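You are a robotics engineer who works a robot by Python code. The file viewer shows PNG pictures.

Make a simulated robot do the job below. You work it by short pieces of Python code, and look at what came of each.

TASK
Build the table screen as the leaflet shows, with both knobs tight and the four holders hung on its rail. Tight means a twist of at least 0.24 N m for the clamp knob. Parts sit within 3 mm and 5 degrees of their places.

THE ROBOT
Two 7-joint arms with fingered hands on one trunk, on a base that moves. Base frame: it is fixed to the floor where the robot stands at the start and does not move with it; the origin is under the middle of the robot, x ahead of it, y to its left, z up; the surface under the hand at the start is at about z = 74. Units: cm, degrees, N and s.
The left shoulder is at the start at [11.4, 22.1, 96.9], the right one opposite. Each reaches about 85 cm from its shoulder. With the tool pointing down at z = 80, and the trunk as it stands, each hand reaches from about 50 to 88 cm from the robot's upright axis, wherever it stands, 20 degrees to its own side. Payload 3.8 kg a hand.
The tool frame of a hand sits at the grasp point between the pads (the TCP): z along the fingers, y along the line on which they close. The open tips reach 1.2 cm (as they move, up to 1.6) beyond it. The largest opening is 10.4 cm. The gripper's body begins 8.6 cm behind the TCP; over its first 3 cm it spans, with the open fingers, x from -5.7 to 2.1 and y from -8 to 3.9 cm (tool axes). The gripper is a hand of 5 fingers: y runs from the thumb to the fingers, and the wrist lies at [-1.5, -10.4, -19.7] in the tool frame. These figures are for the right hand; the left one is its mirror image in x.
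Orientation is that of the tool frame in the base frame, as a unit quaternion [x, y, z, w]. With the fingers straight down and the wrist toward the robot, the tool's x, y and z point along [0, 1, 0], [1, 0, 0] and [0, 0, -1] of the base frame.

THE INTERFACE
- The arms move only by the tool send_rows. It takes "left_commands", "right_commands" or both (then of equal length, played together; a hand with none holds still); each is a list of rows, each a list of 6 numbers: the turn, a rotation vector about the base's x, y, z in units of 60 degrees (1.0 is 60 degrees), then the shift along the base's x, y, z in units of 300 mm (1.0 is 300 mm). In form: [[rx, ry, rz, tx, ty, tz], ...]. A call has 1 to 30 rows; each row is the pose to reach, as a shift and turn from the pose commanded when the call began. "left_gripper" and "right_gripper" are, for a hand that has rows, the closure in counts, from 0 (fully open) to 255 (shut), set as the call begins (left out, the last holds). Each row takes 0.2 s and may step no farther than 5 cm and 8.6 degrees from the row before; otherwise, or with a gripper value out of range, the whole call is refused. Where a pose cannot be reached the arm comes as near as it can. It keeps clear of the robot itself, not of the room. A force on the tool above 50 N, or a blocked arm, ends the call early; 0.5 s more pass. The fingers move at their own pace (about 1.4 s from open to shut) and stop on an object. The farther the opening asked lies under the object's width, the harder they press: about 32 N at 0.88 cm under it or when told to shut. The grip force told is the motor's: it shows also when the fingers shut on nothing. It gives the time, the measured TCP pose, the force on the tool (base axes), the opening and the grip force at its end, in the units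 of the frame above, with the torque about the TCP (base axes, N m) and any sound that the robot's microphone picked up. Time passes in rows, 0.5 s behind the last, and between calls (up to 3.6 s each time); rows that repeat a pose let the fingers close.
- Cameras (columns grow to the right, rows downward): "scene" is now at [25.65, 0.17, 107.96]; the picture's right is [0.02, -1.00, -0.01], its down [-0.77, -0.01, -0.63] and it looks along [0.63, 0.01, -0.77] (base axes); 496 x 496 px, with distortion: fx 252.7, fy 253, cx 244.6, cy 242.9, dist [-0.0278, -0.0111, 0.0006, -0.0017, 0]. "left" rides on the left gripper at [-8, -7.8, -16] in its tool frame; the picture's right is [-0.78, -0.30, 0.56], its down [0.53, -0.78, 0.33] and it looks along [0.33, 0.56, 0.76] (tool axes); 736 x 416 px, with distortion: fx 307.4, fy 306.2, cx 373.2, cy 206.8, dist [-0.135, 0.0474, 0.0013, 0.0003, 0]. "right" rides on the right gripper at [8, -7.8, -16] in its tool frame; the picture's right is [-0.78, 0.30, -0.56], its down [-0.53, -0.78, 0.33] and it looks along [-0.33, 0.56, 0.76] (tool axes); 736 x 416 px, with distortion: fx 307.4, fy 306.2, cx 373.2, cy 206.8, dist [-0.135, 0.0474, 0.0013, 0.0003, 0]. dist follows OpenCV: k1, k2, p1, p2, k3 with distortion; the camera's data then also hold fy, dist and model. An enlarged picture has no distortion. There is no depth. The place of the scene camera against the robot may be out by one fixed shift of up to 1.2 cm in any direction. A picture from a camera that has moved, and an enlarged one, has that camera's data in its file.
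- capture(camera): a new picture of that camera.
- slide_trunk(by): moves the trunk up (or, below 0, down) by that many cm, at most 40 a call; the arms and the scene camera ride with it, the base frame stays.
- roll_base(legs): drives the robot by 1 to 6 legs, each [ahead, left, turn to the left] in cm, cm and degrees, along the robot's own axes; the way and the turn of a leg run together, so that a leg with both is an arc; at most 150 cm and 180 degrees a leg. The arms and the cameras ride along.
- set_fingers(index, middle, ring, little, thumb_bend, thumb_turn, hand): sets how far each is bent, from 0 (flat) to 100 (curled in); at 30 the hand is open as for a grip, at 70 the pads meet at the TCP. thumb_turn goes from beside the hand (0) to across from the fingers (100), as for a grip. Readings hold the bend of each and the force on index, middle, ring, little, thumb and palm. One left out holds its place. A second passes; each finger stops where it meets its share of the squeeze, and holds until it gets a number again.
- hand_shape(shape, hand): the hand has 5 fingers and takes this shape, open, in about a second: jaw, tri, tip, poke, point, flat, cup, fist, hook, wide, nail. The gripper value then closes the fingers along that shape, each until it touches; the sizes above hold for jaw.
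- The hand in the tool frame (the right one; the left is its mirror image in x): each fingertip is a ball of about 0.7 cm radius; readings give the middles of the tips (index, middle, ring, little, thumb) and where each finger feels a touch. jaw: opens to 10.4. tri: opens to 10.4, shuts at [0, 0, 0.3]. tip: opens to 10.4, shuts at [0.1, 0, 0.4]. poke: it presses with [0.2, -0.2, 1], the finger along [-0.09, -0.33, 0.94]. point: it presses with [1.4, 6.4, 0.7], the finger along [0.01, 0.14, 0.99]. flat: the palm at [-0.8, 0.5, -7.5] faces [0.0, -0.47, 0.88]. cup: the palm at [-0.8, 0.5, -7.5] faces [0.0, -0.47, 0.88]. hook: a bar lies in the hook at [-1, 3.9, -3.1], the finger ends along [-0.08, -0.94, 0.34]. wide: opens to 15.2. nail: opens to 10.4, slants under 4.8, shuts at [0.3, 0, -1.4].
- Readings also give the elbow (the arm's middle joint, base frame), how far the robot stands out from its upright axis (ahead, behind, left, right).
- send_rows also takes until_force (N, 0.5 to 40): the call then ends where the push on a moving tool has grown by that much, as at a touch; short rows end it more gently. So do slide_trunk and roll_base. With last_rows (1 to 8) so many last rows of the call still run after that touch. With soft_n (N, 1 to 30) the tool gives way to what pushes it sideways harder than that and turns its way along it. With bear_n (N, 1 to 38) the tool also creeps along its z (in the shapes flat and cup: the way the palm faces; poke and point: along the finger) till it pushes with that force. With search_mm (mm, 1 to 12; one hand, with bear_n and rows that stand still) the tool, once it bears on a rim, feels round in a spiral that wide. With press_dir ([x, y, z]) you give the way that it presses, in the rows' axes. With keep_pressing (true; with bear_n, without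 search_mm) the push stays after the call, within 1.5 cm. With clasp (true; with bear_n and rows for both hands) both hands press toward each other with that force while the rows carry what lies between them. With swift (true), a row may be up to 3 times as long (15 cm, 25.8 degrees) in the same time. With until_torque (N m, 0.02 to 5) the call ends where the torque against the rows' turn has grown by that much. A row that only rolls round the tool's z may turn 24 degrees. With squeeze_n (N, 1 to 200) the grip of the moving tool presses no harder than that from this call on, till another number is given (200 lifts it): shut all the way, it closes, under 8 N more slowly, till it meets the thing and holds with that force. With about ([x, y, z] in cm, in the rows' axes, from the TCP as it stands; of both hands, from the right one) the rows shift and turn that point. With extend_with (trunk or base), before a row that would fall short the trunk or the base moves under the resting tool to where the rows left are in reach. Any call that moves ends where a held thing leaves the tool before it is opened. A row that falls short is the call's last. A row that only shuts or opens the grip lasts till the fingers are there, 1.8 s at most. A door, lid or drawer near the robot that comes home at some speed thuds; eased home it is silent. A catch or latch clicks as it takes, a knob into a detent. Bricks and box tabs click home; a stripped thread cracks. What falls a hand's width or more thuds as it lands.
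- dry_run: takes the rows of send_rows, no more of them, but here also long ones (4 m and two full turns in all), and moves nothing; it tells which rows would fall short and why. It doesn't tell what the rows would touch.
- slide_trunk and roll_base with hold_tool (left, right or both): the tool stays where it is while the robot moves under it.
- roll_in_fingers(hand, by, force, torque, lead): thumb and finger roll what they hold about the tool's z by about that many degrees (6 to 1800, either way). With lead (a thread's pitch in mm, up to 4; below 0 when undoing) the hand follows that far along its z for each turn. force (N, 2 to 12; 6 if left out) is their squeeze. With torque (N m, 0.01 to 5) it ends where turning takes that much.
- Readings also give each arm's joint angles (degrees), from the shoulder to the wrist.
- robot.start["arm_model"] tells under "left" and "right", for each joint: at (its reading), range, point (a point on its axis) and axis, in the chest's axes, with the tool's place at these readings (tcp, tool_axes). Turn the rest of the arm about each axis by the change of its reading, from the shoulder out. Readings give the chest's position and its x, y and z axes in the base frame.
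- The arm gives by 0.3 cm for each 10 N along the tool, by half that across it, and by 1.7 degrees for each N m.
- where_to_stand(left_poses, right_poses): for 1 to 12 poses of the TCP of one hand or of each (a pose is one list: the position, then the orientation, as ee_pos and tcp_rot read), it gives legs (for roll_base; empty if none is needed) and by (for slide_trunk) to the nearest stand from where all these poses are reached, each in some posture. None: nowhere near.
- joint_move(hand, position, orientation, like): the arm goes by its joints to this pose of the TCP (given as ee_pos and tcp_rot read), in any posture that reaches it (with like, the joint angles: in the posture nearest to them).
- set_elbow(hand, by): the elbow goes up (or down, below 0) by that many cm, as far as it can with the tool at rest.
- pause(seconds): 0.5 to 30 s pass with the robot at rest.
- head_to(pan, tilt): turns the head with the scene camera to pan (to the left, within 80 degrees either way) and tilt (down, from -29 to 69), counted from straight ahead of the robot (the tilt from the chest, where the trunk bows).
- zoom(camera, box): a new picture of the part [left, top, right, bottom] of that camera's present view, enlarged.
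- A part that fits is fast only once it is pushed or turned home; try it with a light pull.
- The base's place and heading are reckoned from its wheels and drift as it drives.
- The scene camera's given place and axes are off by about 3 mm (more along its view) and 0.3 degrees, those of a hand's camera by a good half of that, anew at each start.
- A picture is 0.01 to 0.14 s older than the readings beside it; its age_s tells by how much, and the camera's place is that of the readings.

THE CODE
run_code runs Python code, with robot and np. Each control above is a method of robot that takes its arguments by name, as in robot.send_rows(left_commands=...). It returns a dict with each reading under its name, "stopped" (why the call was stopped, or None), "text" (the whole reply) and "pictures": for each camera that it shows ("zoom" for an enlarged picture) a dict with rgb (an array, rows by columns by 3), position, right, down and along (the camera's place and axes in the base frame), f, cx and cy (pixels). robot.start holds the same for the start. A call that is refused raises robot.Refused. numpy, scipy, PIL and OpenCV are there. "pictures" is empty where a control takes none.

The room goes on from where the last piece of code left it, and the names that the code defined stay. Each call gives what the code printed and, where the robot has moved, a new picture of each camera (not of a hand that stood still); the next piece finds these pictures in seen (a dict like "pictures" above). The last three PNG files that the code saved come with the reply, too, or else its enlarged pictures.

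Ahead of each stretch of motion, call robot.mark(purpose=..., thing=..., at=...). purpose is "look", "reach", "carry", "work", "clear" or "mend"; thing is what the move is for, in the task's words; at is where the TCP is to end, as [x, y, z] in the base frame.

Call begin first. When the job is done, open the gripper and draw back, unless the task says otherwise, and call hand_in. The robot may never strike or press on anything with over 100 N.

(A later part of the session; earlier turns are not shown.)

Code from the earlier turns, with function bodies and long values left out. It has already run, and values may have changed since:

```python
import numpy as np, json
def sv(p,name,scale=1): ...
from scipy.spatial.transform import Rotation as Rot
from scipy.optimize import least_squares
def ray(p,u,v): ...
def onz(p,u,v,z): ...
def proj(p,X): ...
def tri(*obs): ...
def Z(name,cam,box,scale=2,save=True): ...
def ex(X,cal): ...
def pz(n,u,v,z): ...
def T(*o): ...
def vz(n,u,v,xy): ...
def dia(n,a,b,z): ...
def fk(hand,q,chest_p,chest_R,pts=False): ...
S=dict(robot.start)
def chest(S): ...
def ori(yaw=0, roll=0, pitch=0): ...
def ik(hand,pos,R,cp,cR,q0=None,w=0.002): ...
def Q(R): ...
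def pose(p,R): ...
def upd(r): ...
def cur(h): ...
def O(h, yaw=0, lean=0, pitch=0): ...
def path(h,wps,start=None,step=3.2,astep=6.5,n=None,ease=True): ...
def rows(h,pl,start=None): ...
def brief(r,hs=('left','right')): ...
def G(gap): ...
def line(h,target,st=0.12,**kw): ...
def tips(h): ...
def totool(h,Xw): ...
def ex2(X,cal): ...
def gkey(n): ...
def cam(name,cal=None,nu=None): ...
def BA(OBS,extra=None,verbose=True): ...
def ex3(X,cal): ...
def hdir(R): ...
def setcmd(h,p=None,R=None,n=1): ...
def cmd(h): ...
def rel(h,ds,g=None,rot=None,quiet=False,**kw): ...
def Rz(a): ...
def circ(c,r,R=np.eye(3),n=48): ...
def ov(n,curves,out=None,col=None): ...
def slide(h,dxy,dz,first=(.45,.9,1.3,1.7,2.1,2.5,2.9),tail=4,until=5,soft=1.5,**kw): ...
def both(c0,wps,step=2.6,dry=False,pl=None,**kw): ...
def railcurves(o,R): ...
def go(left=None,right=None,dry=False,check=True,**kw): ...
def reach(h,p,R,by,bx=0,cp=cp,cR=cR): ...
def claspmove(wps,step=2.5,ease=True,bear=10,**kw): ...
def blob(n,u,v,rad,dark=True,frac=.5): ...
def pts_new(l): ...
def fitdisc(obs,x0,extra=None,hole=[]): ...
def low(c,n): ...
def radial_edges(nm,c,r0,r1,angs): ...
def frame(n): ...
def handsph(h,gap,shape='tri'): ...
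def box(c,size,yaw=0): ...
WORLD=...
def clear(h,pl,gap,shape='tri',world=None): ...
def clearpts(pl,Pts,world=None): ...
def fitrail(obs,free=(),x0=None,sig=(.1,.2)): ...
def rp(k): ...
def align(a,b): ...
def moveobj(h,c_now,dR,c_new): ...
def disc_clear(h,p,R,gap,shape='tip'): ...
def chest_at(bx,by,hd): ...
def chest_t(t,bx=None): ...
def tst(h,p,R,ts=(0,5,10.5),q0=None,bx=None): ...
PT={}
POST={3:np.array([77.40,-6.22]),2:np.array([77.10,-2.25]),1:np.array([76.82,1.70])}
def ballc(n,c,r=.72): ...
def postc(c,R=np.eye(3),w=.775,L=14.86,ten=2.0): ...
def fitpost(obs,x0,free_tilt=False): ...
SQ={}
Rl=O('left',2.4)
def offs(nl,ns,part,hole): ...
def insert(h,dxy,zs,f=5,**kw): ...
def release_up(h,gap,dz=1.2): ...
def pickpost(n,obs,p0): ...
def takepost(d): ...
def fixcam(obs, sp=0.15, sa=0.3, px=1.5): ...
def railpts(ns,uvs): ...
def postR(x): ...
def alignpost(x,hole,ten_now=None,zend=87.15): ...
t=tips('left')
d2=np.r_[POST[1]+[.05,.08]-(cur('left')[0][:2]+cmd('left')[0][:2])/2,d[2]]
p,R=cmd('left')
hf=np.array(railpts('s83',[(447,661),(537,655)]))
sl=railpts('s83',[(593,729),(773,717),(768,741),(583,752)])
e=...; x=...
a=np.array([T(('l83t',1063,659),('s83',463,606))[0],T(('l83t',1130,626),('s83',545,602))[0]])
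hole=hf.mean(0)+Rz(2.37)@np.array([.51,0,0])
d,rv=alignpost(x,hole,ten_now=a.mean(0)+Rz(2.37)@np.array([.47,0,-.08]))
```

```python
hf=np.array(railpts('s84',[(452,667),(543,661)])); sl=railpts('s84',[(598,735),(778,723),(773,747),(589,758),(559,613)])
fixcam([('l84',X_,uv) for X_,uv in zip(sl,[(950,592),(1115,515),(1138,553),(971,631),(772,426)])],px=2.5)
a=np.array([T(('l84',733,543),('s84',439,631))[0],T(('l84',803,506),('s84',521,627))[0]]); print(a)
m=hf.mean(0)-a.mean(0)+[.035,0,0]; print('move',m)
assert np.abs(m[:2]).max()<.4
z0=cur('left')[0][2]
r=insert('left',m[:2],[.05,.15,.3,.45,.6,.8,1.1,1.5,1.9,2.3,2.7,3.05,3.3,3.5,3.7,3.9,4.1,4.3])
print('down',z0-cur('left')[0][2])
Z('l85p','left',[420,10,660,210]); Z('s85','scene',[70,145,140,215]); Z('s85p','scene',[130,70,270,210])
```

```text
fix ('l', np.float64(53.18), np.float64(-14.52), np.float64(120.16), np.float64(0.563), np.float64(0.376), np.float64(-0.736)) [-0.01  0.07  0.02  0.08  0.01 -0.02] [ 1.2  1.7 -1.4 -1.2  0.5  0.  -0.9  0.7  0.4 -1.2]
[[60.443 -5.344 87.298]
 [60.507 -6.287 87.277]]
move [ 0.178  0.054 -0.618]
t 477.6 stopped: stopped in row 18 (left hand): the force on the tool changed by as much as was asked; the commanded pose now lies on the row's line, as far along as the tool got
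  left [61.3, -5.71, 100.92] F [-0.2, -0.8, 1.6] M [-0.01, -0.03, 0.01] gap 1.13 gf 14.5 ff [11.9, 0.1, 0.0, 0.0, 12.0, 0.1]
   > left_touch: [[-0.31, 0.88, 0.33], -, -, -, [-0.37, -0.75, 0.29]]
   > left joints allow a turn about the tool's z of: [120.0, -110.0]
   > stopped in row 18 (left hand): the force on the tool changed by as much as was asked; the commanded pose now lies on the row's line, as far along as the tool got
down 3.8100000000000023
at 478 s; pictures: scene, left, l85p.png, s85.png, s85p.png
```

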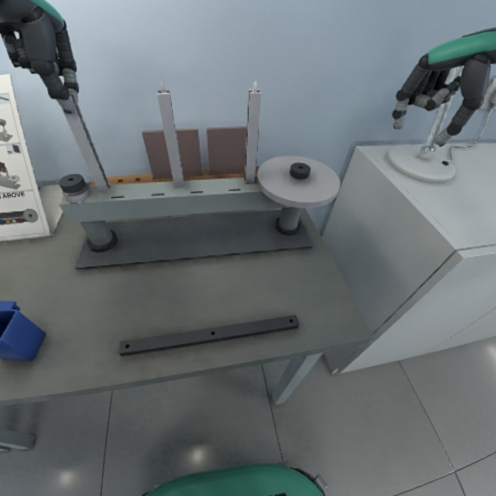

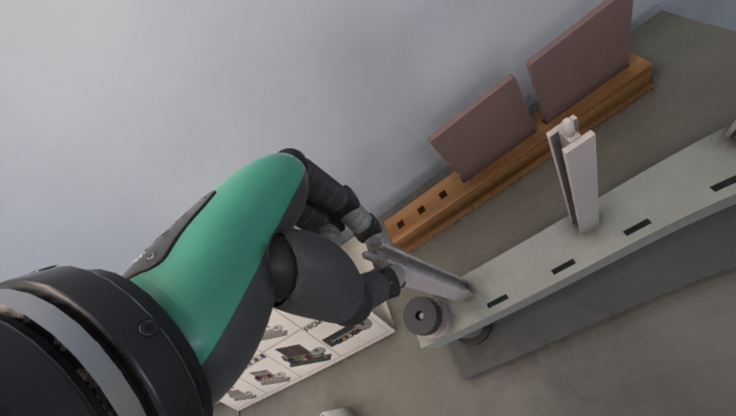

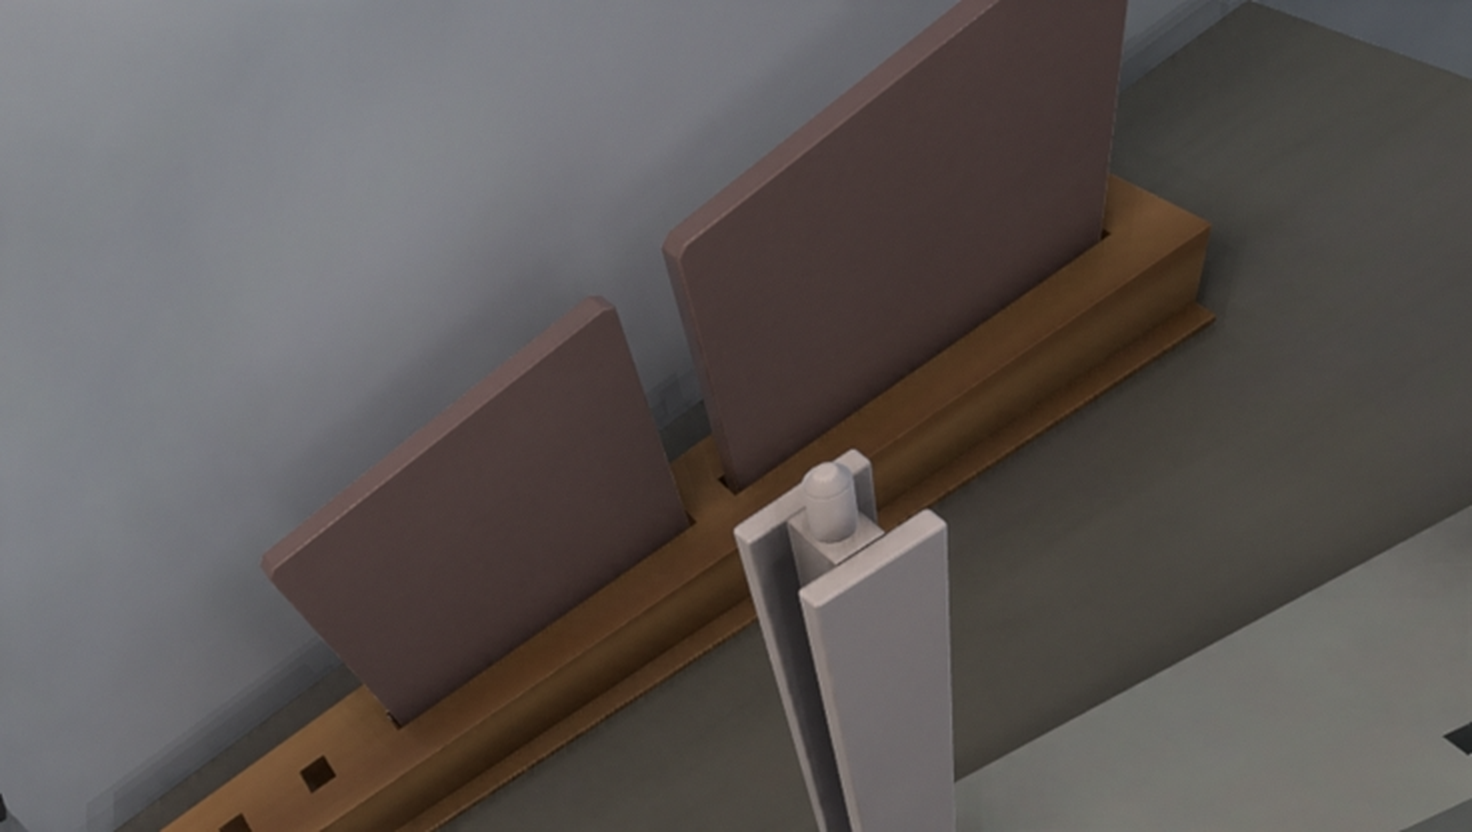

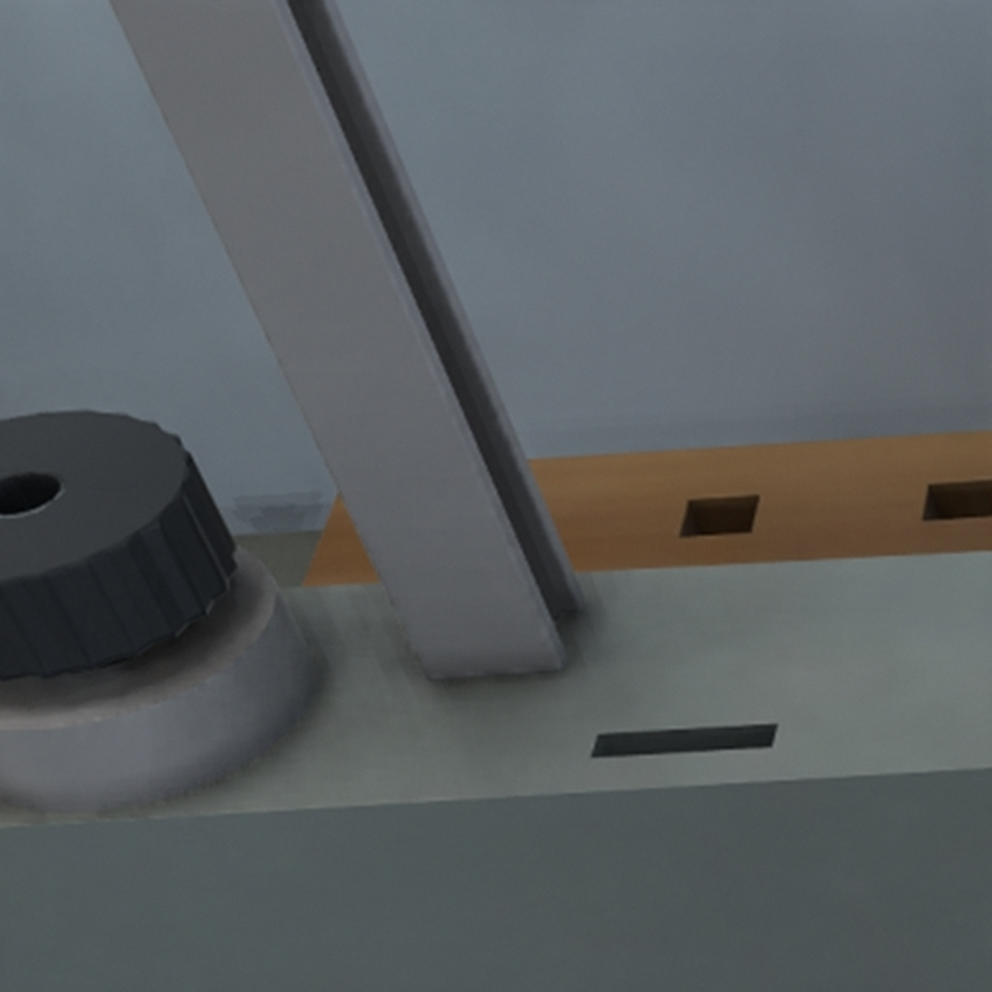

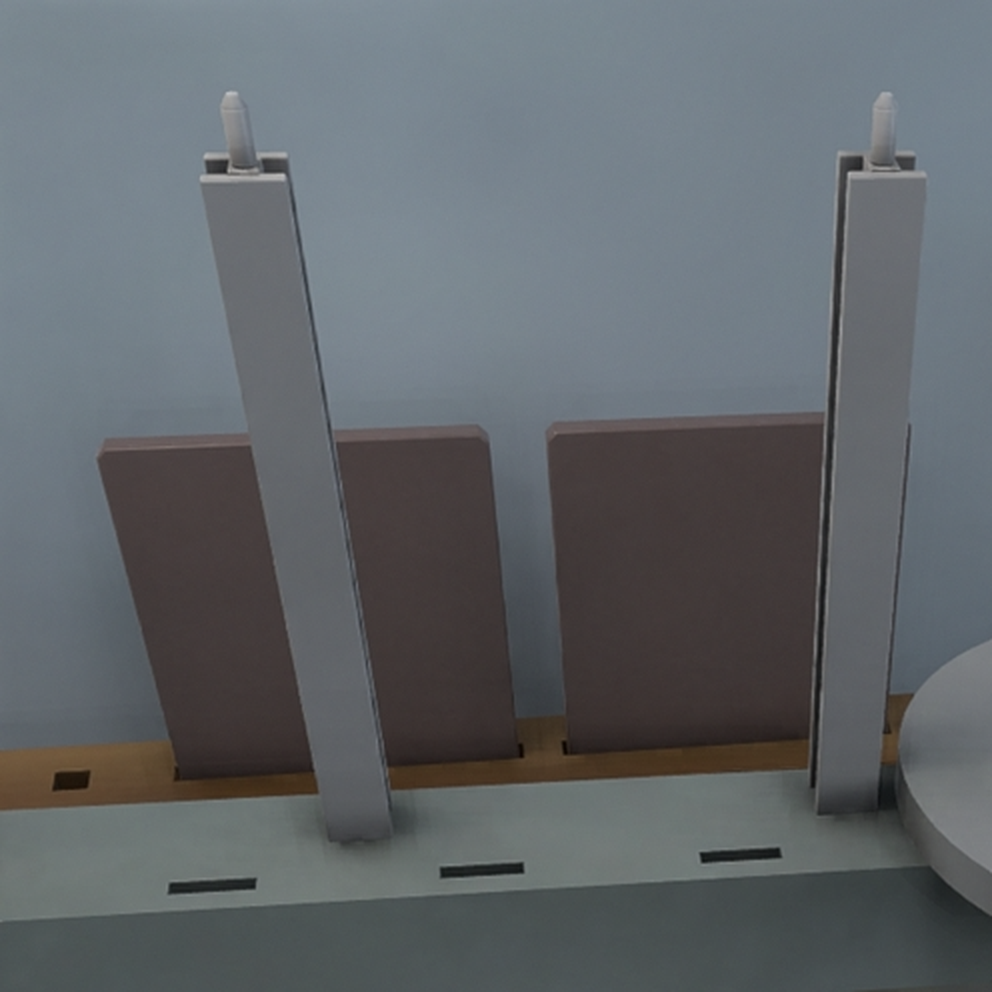

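```python
print(pz('s85',429,679,86.67),pz('s85',562,671,86.67),'expect x',SQ[1][0]-.775)
for k,a,b in (('TL1',(280,566),(106,452)),('TR1',(610,306),(478,437)),('TR1back',(593,295),(478,425)),('TL1back',(268,553),(106,438)),('BL1',(403,724),(181,778)),('BR1',(689,525),(518,757)),('TL2',(688,247),(555,435)),('BL2',(739,490),(568,753)),('BR2',(1101,239),(885,733)),
  ('pin2',(826,470),(232,94)),('p2FL',(817,605),(202,182)),('p2FR',(946,526),(285,181)),('p2BL',(735,530),(205,154)),('p2BR',(855,450),(287,153)),('p2FLin',(801,591),(202,176)),('p2BLin',(746,544),(205,160)),('webFL',(836,562),(228,174)),('webFR',(884,533),(259,174))):
    X_,e=T(('l85p',)+a,('s85p',)+b); PT[k]=X_; print(k,X_.round(2),e)
print(S['left_elbow'],S['left_joint angles'],S['trunk travel left (down, up)'],S['chest position'])
```

```text
[60.362 -5.026 86.67 ] [60.439 -6.56  86.67 ] expect x 60.372720606552875
TL1 [ 77.28 -10.27  89.35] [0.08, 0.08]
TR1 [ 78.02 -21.23  89.41] [0.08, 0.08]
TR1back [ 78.74 -21.17  89.44] [0.02, 0.02]
TL1back [ 77.88 -10.19  89.5 ] [0.05, 0.05]
BL1 [77.28 -9.91 78.04] [0.01, 0.01]
BR1 [ 78.15 -21.44  77.95] [0.01, 0.01]
TL2 [ 78.23 -23.53  89.34] [0.02, 0.02]
BL2 [ 78.24 -23.23  78.01] [0.0, 0.0]
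BR2 [ 79.08 -34.84  77.95] [0.02, 0.02]
pin2 [ 61.69 -18.21 102.81] [0.02, 0.02]
p2FL [ 60.88 -17.5  101.57] [0.01, 0.01]
p2FR [ 60.94 -19.02 101.58] [0.01, 0.01]
p2BL [ 62.39 -17.38 101.6 ] [0.01, 0.01]
p2BR [ 62.46 -18.93 101.61] [0.01, 0.01]
p2FLin [ 61.15 -17.47 101.59] [0.01, 0.01]
p2BLin [ 62.15 -17.39 101.56] [0.0, 0.0]
webFL [ 61.24 -17.95 101.6 ] [0.02, 0.02]
webFR [ 61.25 -18.52 101.6 ] [0.02, 0.02]
[32.15, 18.28, 105.53] [114.5, 43.0, -67.5, 98.5, 66.2, -94.3, 50.4] [-11.3, 34.4] [6.05, -22.38, 102.87]
at 478 s; pictures: none, as the robot has not moved
```

```python
PAN={1:np.array([78.06,-15.68]),2:np.array([79.04,-29.0])}
pins=[np.r_[SQ[k][:2],102.8] for k in (1,2,3)]
def segd(a,b,p):
    t=np.clip(np.dot(p-a,b-a)/np.dot(b-a,b-a),0,1); return np.linalg.norm(a+t*(b-a)-p)
def armclr(h,q,ch):
    p,R,o=fk(h,q,*ch,pts=True); el,wr=o[3],o[5]
    return el,wr,min(segd(el,wr,np.r_[pn[:2],z]) for pn in pins for z in (102.8,100,97,94))
p,R,o=fk('left',S['left_joint angles'],*chest(S),pts=True); print(np.round(o,1),p)
for h,k in (('left',1),('left',2),('right',2)):
  for t in (3.8,7,10.5):
    ch=chest_t(t); out=[]
    for q0 in ([111,27,-69,50,62,-75,23],[125,30,-110,50,95,-60,30]) if h=='left' else ([89,12,-28,32,48,-68,-10],[100,30,-70,50,80,-70,10],[120,30,-110,50,100,-60,20]):
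        q,e,ea=ik(h,np.r_[PAN[k],88.6],O(h,4),*ch,q0=q0); el,wr,c=armclr(h,q,ch)
        out.append(f"e{e:.1f} q1={q[1]:.0f} q3={q[3]:.0f} el{el.round(0)} clr{c:.1f}")
    print(h,k,t,wr.round(1),out)
```

```text
[[  9.6  -7.1 101.7]
 [  9.4  -0.2 101.7]
 [ 15.7   5.9 102.5]
 [ 32.   18.1 105.6]
 [ 39.4  11.9 110.6]
 [ 50.1  -5.1 120.4]
 [ 53.5  -4.8 116.1]] [ 61.197  -5.649 100.97 ]
left 1 3.8 [ 67.5 -14.9 108.3] ['e0.0 q1=6 q3=41 el[ 39.   0. 103.] clr6.3', 'e0.0 q1=5 q3=41 el[ 38.   0. 108.] clr7.6']
left 1 7 [ 67.5 -14.9 108.3] ['e0.0 q1=1 q3=31 el[ 37.  -2. 105.] clr7.4', 'e0.0 q1=0 q3=31 el[ 37.  -2. 109.] clr7.7']
left 1 10.5 [ 66.9 -14.7 108.1] ['e0.3 q1=-9 q3=11 el[ 35.  -7. 109.] clr7.1', 'e0.3 q1=-9 q3=11 el[ 35.  -7. 109.] clr7.1']
left 2 3.8 [ 65.7 -26.7 107.2] ['e1.4 q1=-20 q3=11 el[ 36. -13. 104.] clr6.6', 'e1.4 q1=-20 q3=11 el[ 36. -13. 104.] clr6.6']
left 2 7 [ 64.7 -26.2 106.9] ['e1.9 q1=-20 q3=11 el[ 35. -12. 106.] clr6.5', 'e1.9 q1=-20 q3=11 el[ 35. -12. 106.] clr6.5']
left 2 10.5 [ 63.2 -25.5 106.6] ['e2.8 q1=-19 q3=11 el[ 33. -12. 108.] clr6.5', 'e2.8 q1=-19 q3=11 el[ 33. -12. 108.] clr6.5']
right 2 3.8 [ 68.7 -31.2 108.3] ['e0.0 q1=1 q3=40 el[ 39. -43.  99.] clr4.6', 'e0.0 q1=9 q3=40 el[ 40. -46. 103.] clr5.7', 'e0.0 q1=8 q3=40 el[ 39. -45. 108.] clr6.4']
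right 2 7 [ 68.7 -31.2 108.3] ['e0.0 q1=-1 q3=30 el[ 38. -41. 103.] clr5.1', 'e0.0 q1=4 q3=30 el[ 38. -43. 106.] clr5.9', 'e0.0 q1=3 q3=30 el[ 38. -43. 109.] clr6.3']
right 2 10.5 [ 68.  -31.4 108.1] ['e0.3 q1=-7 q3=11 el[ 36. -38. 109.] clr5.8', 'e0.3 q1=-5 q3=11 el[ 36. -38. 109.] clr5.8', 'e0.3 q1=-6 q3=11 el[ 36. -38. 109.] clr5.8']
at 478 s; pictures: none, as the robot has not moved
```

```python
SL={1:(SQ[1]+SQ[2])/2,2:(SQ[2]+SQ[3])/2}; print(SL)
for z in (116.5,108,100.8):
    tst('left',np.r_[SL[1][:2],z],O('left',2.4),ts=(3.8,7,10.5),q0=[125,30,-90,70,80,-90,40])
    tst('right',np.r_[SL[2][:2],z],O('right',2.4),ts=(3.8,7,10.5),q0=[125,30,-90,70,80,-90,40])
tst('left',[72,-14,116.5],O('left',3),ts=(3.8,7,10.5),q0=[125,30,-90,70,80,-90,40]); tst('right',[72,-26,116.5],O('right',3),ts=(3.8,7,10.5),q0=[125,30,-90,70,80,-90,40])
tst('left',[76,-15,104],O('left',3),ts=(3.8,7,10.5),q0=[125,30,-90,70,80,-90,40]); tst('right',[77,-28,104],O('right',3),ts=(3.8,7,10.5),q0=[125,30,-90,70,80,-90,40])
wp=[(np.array([61.5,-6,105.]),Rl),(np.array([68,-11,105.]),O('left',3)),(np.array([76.5,-15,97.]),O('left',4)),(np.r_[PAN[1],88.6],O('left',4)),(np.r_[PAN[1],94],O('left',4)),(np.array([75,-14.8,105.]),O('left',3)),(np.array([67,-12.8,116.8]),O('left',2.4)),(np.r_[SL[1][:2],116.8],Rl),(np.r_[SL[1][:2],101],Rl)]
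go(left=wp,dry=True);
wp=[(np.array([66,-42,103.]),O('right',15)),(np.array([78,-30,97.]),O('right',4)),(np.r_[PAN[2],88.6],O('right',4)),(np.r_[PAN[2],94],O('right',4)),(np.array([75,-27.5,105.]),O('right',3)),(np.array([67,-25,116.8]),O('right',2.4)),(np.r_[SL[2][:2],116.8],O('right',2.4)),(np.r_[SL[2][:2],101],O('right',2.4))]
go(right=wp,dry=True);
```

```text
{1: array([ 61.403, -11.96 ,  86.67 ]), 2: array([ 61.919, -24.417,  86.67 ])}
left [ 61.4 -12.  116.5] t3.8: e0.0/0.0 m18(j5) | t7: e0.0/0.0 m21(j5) | t10.5: e0.0/0.0 m26(j5)
right [ 61.9 -24.4 116.5] t3.8: e0.0/0.0 m19(j5) | t7: e0.0/0.0 m23(j5) | t10.5: e0.0/0.0 m27(j5)
left [ 61.4 -12.  108. ] t3.8: e0.0/0.0 m23(j5) | t7: e0.0/0.0 m27(j5) | t10.5: e0.0/0.0 m32(j5)
right [ 61.9 -24.4 108. ] t3.8: e0.0/0.0 m24(j5) | t7: e0.0/0.0 m28(j5) | t10.5: e0.0/0.0 m33(j5)
left [ 61.4 -12.  100.8] t3.8: e0.0/0.0 m28(j5) | t7: e0.0/0.0 m32(j5) | t10.5: e0.0/0.0 m37(j5)
right [ 61.9 -24.4 100.8] t3.8: e0.0/0.0 m29(j5) | t7: e0.0/0.0 m33(j5) | t10.5: e0.0/0.0 m37(j5)
left [ 72.  -14.  116.5] t3.8: e0.5/2.4 m9(j3) | t7: e0.3/1.2 m9(j3) | t10.5: e0.1/0.3 m10(j3)
right [ 72.  -26.  116.5] t3.8: e0.7/3.0 m9(j3) | t7: e0.4/1.7 m9(j3) | t10.5: e0.2/0.8 m9(j3)
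left [ 76 -15 104] t3.8: e0.0/0.0 m23(j1) | t7: e0.0/0.0 m22(j1) | t10.5: e0.0/0.1 m13(j3)
right [ 77 -28 104] t3.8: e0.0/0.1 m14(j3) | t7: e0.0/0.2 m11(j3) | t10.5: e0.2/0.8 m9(j3)
29 ['every row is in reach']
32 ['every row is in reach']
at 478 s; pictures: scene
```

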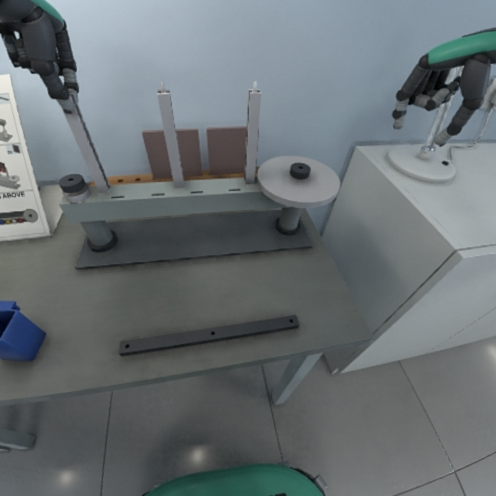

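```python
for k in (1,2,3): WORLD['post%d'%k]=box(np.r_[SQ[k][:2],94.75],[1.6,1.6,16.2],2.4)
W3={k:v for k,v in WORLD.items() if k.startswith('post')}
robot.mark(purpose='clear',thing='third post',at=[62,-6.5,105])
release_up('left',3.0)
robot.mark(purpose='reach',thing='left panel',at=[78.06,-15.7,88.2])
p,R=cmd('left')
wp=[(p+[0.1,-0.1,2.7],O('left',2.6)),(np.array([67.5,-10,105.3]),O('left',3)),(np.array([76.0,-14.7,99.]),O('left',4)),(np.r_[PAN[1],91.6],O('left',4))]
print(clear('left',path('left',wp)[3:]+[(np.r_[PAN[1],88.2],O('left',4))],3,'tip',W3))
r=go(left=wp,step=3.2); print(S['left_elbow'])
Z('l86','left',[330,150,530,330]); Z('s86','scene',[130,90,210,170],save=False)
t=tips('left')
def panc(c,R,w=5.8,t=.38,H=14.7):
    f=np.array([[-t,w,0],[-t,-w,0],[-t,-w,-H],[-t,w,-H],[-t,w,0]]); top=np.array([[-t,w,0],[t,w,0],[t,-w,0],[-t,-w,0]])
    return [np.array(c)+f@R.T,np.array(c)+top@R.T]
ov('s86',[ballc('s86',t[0]),ballc('s86',t[4])]+panc(np.r_[PAN[1],89.45],Rz(4))); ov('l86',panc(np.r_[PAN[1],89.45],Rz(4)))
```

```text
{'post1': (3.8, 4), 'post2': (3.1, 21)}
t 482.4 stopped: None
  left [78.05, -15.44, 91.38] F [-0.2, -0.8, 0.5] M [-0.02, 0.01, 0.02] gap 3.27 gf 0.0 ff [0.0, 0.0, 0.0, 0.0, 0.0, 0.1]
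   > left joints allow a turn about the tool's z of: [40.0, -20.0]
  err left [-0.01  0.24 -0.22] 0.12 q [110.7, 4.2, -72.8, 38.0, 56.2, -72.9, 36.6]
[38.37, -0.61, 104.22]
at 482 s; pictures: scene, left, l86.png, s86_o.png, l86_o.png
```

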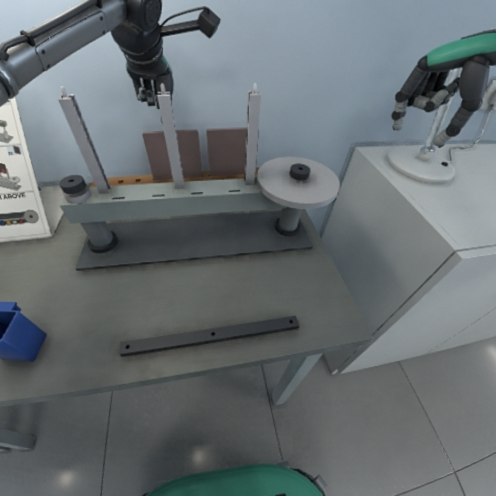

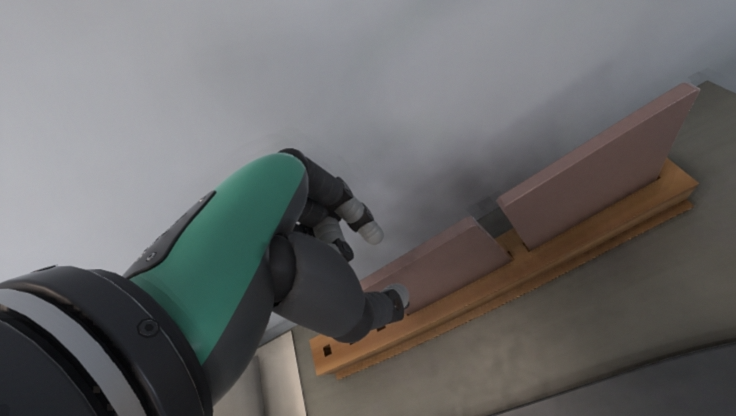

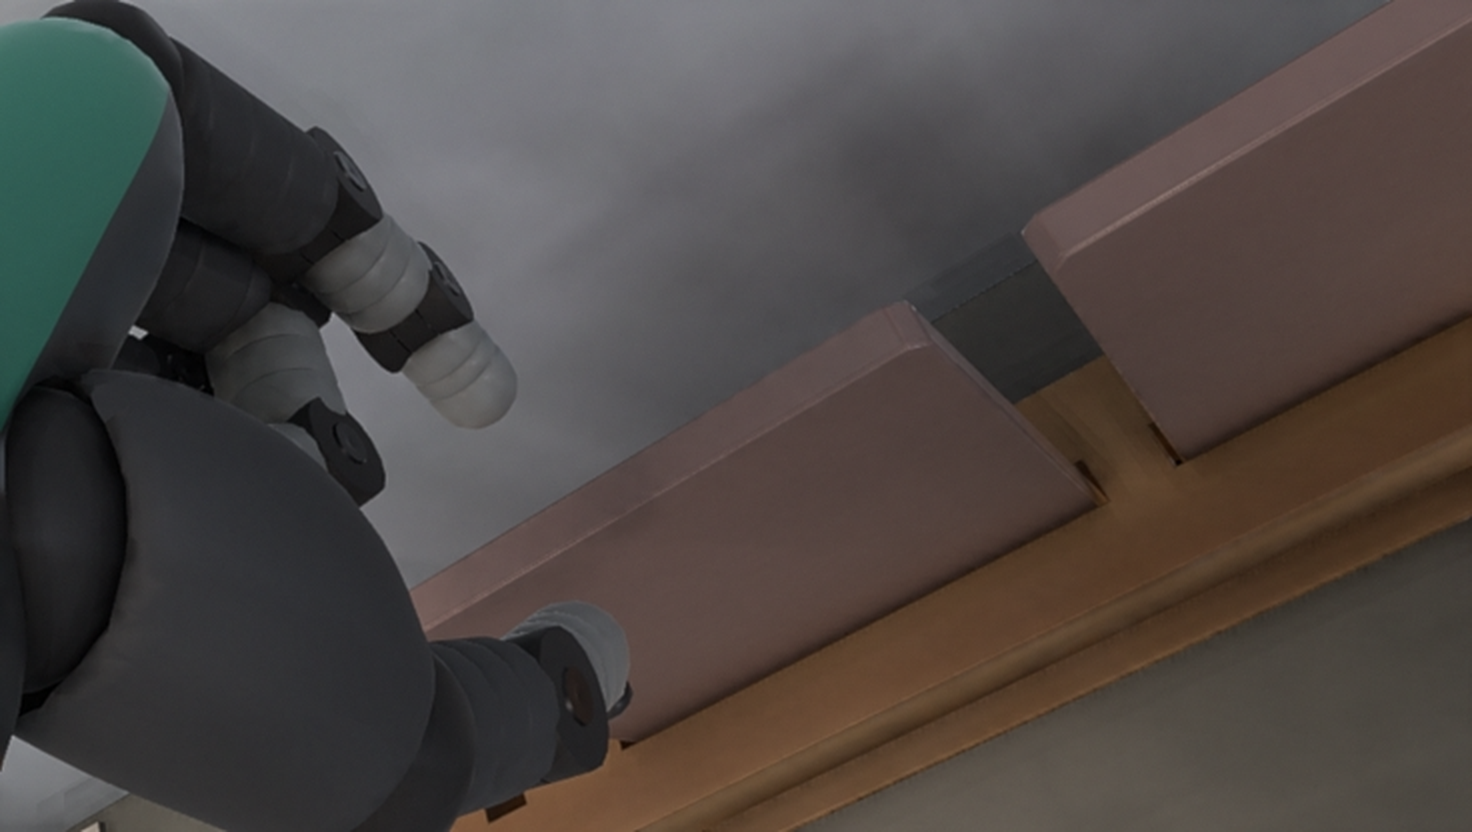

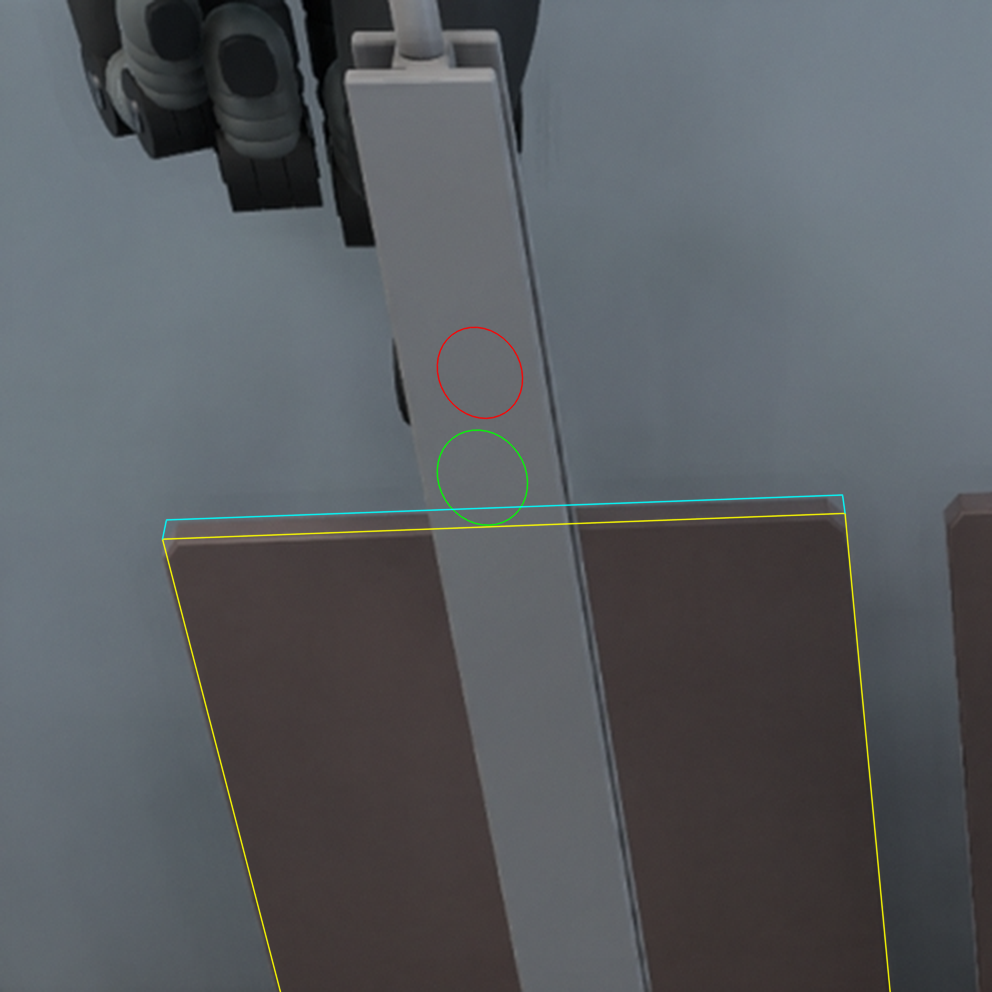

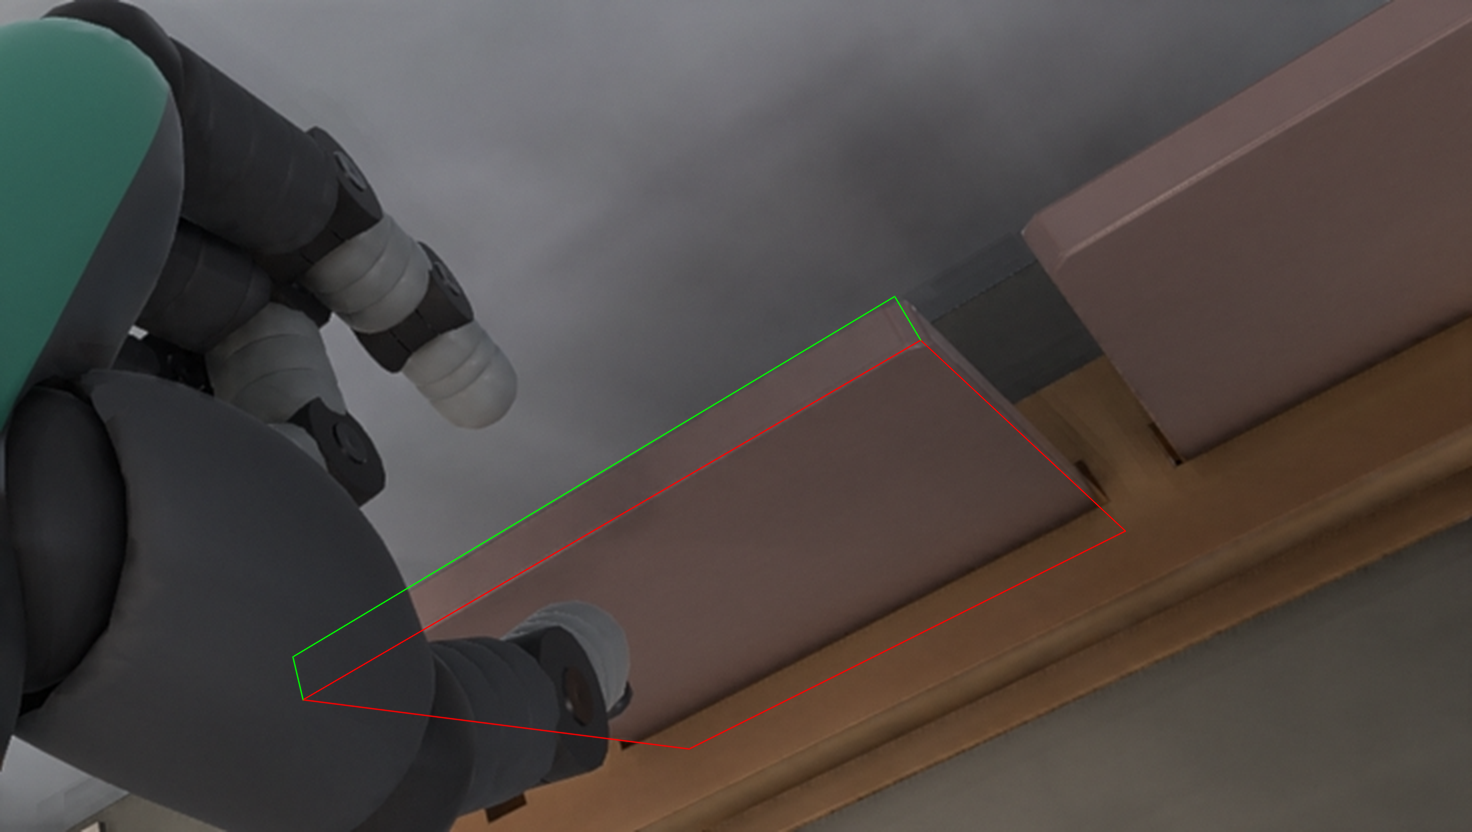

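```python
d=np.array([0.03,-0.2,88.2-91.45])
r=rel('left',[d*s for s in (.2,.5,.75,.92,1)],until_force=4,quiet=True); assert not r['stopped'],r['stopped']
r=rel('left',[[0,0,0]]*2,g=255,squeeze_n=15); print(S['left_fingertips'])
assert 0.1<S['left_finger_gap']<1.0
robot.mark(purpose='carry',thing='left panel',at=[61.4,-11.96,100])
r=rel('left',[[0,0,z] for z in (.3,.9,1.7,2.6,3.5,4.4,5.2)],until_force=12)
Z('l87','left',[350,170,570,370]); Z('s87','scene',[115,70,235,190])
```

```text
t 486.3 stopped: None
  left [77.84, -15.72, 88.23] F [0.4, 1.0, -1.8] M [0.01, -0.02, 0.04] gap 0.65 gf 15.0 ff [12.2, 0.1, 0.0, 0.0, 12.0, 0.0]
   > left_mean force: [0.26, -0.09, 0.09]
   > left_touch: [[-0.11, 0.42, 0.39], -, -, -, [-0.01, -0.3, 0.21]]
   > right_mean force: [-0.02, 0.11, -0.02]
   > left joints allow a turn about the tool's z of: [40.0, -20.0]
[[-0.14, 0.83, 0.42], [0.83, -0.28, -5.19], [2.54, -0.67, -6.11], [3.52, -0.81, -6.6], [-0.07, -0.94, 0.14]]
t 488.9 stopped: None
  left [77.91, -15.94, 93.37] F [0.1, -0.2, -0.7] M [-0.02, 0.02, 0.02] gap 0.62 gf 15.4 ff [12.2, 0.0, 0.1, 0.0, 12.2, 0.1]
   > left_touch: [[-0.17, 0.44, 0.35], -, -, -, [0.03, -0.45, 0.19]]
   > left joints allow a turn about the tool's z of: [30.0, -20.0]
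at 489 s; pictures: scene, left, l87.png, s87.png
```

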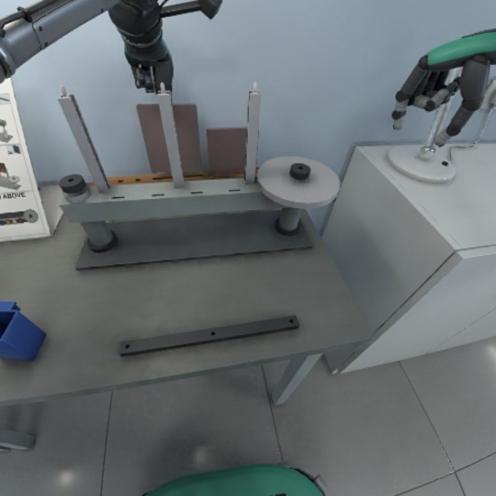

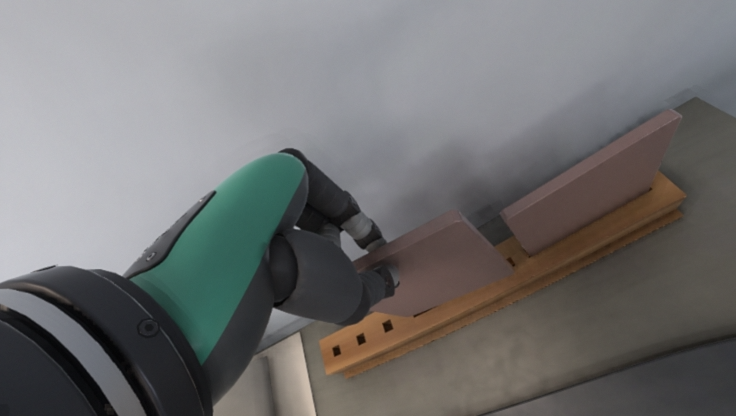

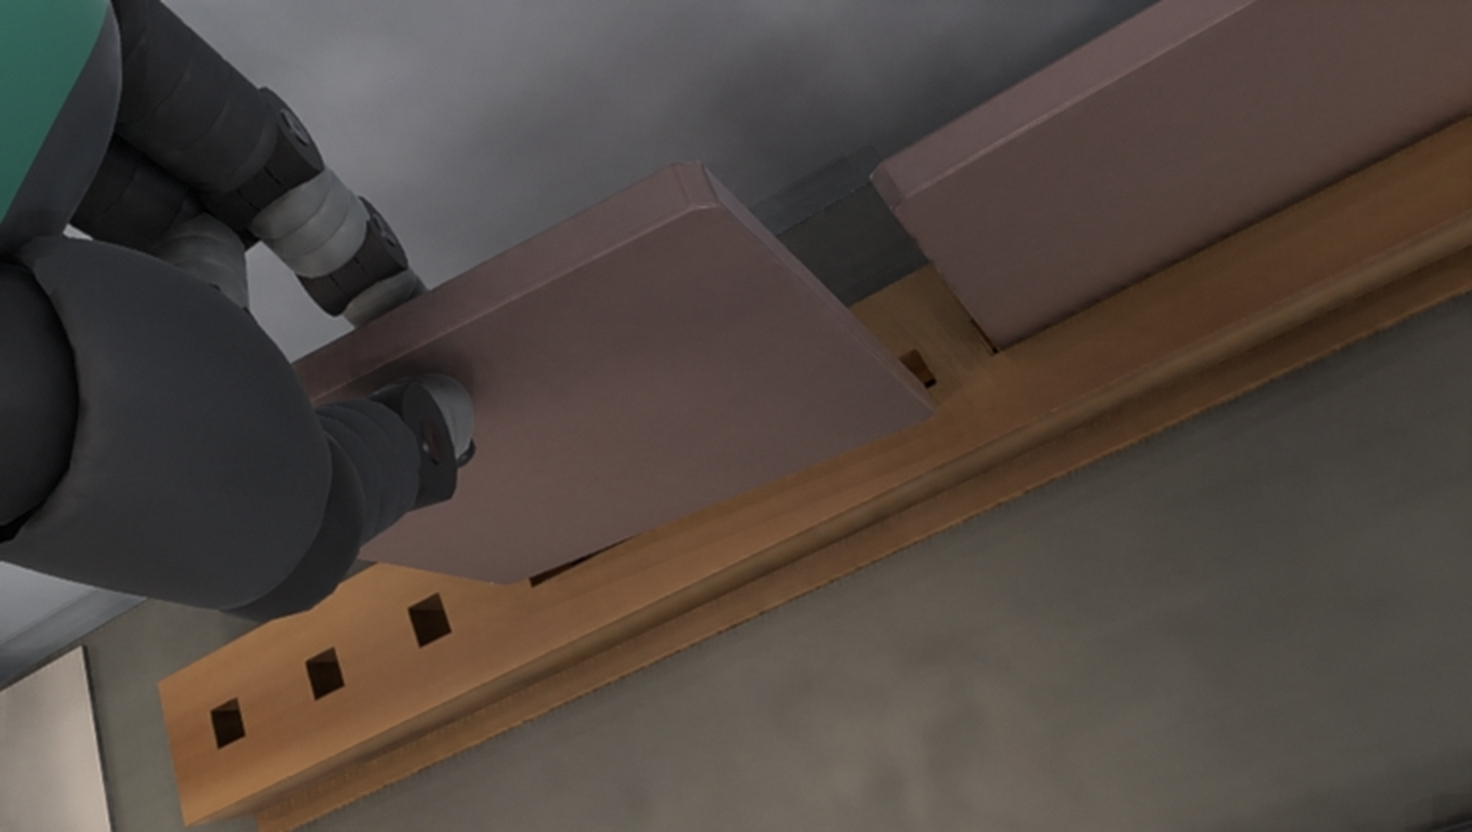

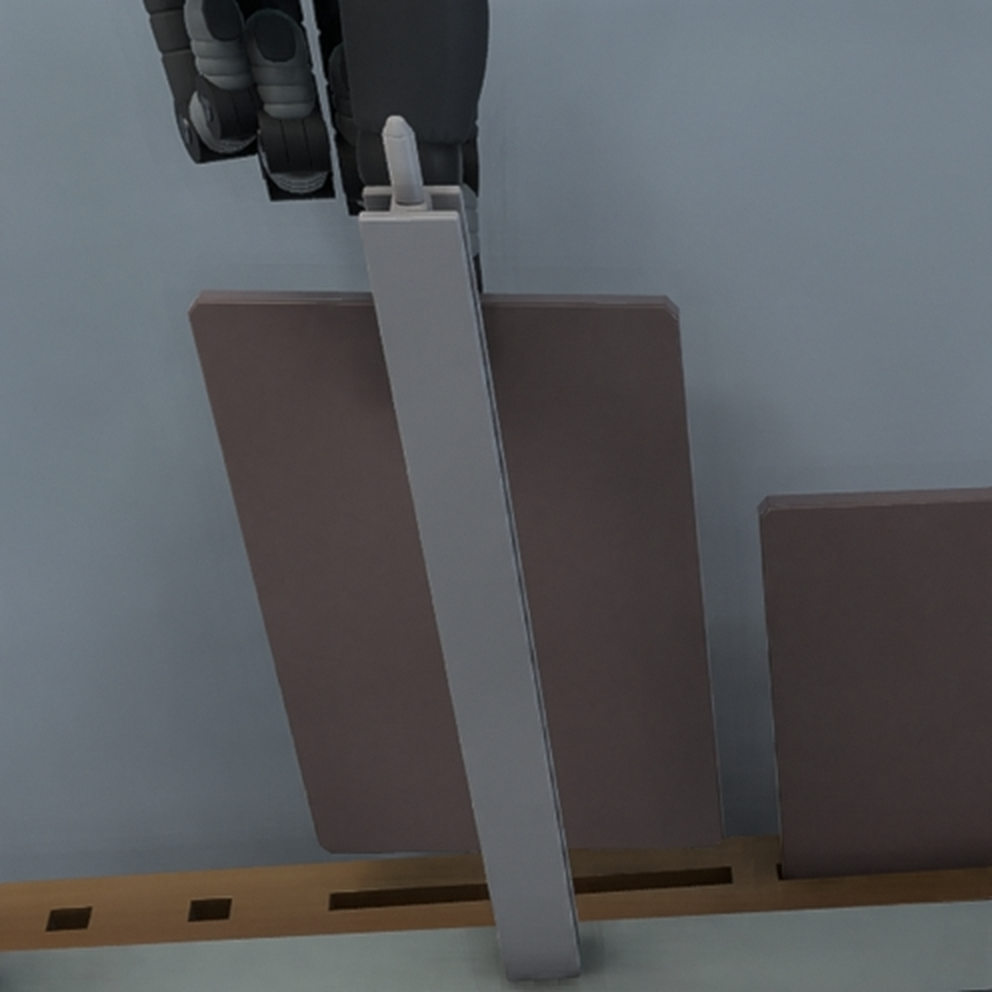

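```python
def panpts(w=5.8,H=14.7,t=.38,c=.3):
    o={}
    for f,xx in (('',-t),('k',t)):
        o.update({f+'TLa':(xx,w-c,0),f+'TLb':(xx,w,-c),f+'TRa':(xx,-w+c,0),f+'TRb':(xx,-w,-c),f+'BLa':(xx,w-c,-H),f+'BLb':(xx,w,-H+c),f+'BRa':(xx,-w+c,-H),f+'BRb':(xx,-w,-H+c)})
    return {k:np.array(v) for k,v in o.items()}
PD=[5.8,14.7,.38,.3]
def fitpan(obs,x0,size=False):
    def res(x):
        M=panpts(*(x[6:] if size else PD)); R=postR(x)
        o=np.ravel([proj(cam(n),[x[:3]+R@M[k]])[0]-np.array(uv) for n,k,uv in obs])
        return np.r_[o,(x[6:]-PD)*[5,5,10,10]]
    s=least_squares(res,np.r_[x0,PD]); return s.x,s.fun[:-4].round(1)
obs=[('l87',k,uv) for k,uv in dict(TRa=(688,208),TRb=(716,206),kTRa=(668,164),kTRb=(696,161),BRb=(933,413),BLb=(497,584)).items()]+[('s87',k,uv) for k,uv in dict(TLa=(198,305),TLb=(189,317),TRa=(665,308),TRb=(677,319),BLb=(319,845),BLa=(330,853),BRb=(722,839),kTLa=(201,290),kTRa=(668,295)).items()]
x,e=fitpan(obs,[78,-15.7,94.6,0,0,0],True); print(x.round(2),e)
p,R=cur('left'); print('in tool',totool('left',x[:3]),totool('left',x[:3]+postR(x)@[0,0,-x[7]]))
```

```text
[ 78.04 -15.85  94.59  -0.59   0.29   2.1    5.91  14.76   0.38   0.29] [-1.8  1.9 -3.1  1.3 -1.5  0.4 -3.3  1.1 -0.6 -0.9 -2.3  1.2 -0.3 -2.8
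 -0.5 -1.8  5.4 -0.3  6.3  1.6 -0.7  0.2  0.7  1.   5.3  0.   2.9  2.1
  3.4  2.7]
in tool [ 0.087  0.137 -1.221] [ 0.177 -0.42  13.531]
at 489 s; pictures: none, as the robot has not moved
```

```python
PD=[5.85,14.75,.38,.29]
def panalign(h,x,slot,zb):
    Rp=postR(x); bot=x[:3]+Rp@np.array([0,0,-PD[1]]); dR=Rz(2.37)@Rp.T; p,R=cur(h)
    pn=np.r_[slot[:2],zb]+dR@(p-bot); rv=np.degrees(Rot.from_matrix(dR).as_rotvec())
    print('bottom',bot.round(2),'dp',(pn-p).round(2),'rot',rv.round(2)); return pn,dR@R,pn-p,rv
pn,Rn,_,_=panalign('left',x,SL[1],103.4)
wp=[(np.array([76.5,-15.3,100.5]),O('left',5)),(np.array([70.3,-13.3,111.5]),Rn),(np.array([65.8,-12.3,pn[2]+.1]),Rn),(pn,Rn)]
print(clear('left',path('left',wp),.7,'tip',W3))
r=go(left=wp,step=2.6)
Z('l88','left',[370,180,570,370]); Z('s88','scene',[45,5,185,145])
```

```text
bottom [ 77.5  -15.77  79.85] dp [-16.59   3.88  23.56] rot [-0.23 -2.11  2.96]
{}
t 492.3 stopped: None
  left [61.16, -12.07, 116.88] F [-0.1, 0.1, -0.3] M [-0.01, -0.01, 0.04] gap 0.31 gf 15.0 ff [13.1, 0.1, 0.0, 0.1, 13.2, 0.1]
   > left_touch: [[-0.75, 0.46, 0.41], -, -, -, [-0.61, -0.4, 0.35]]
   > left joints allow a turn about the tool's z of: [90.0, -60.0]
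  err left [-0.164 -0.005 -0.045] 0.31 q [133.5, 20.4, -65.2, 69.0, 68.0, -106.2, 47.6]
at 492 s; pictures: scene, left, l88.png, s88.png
```

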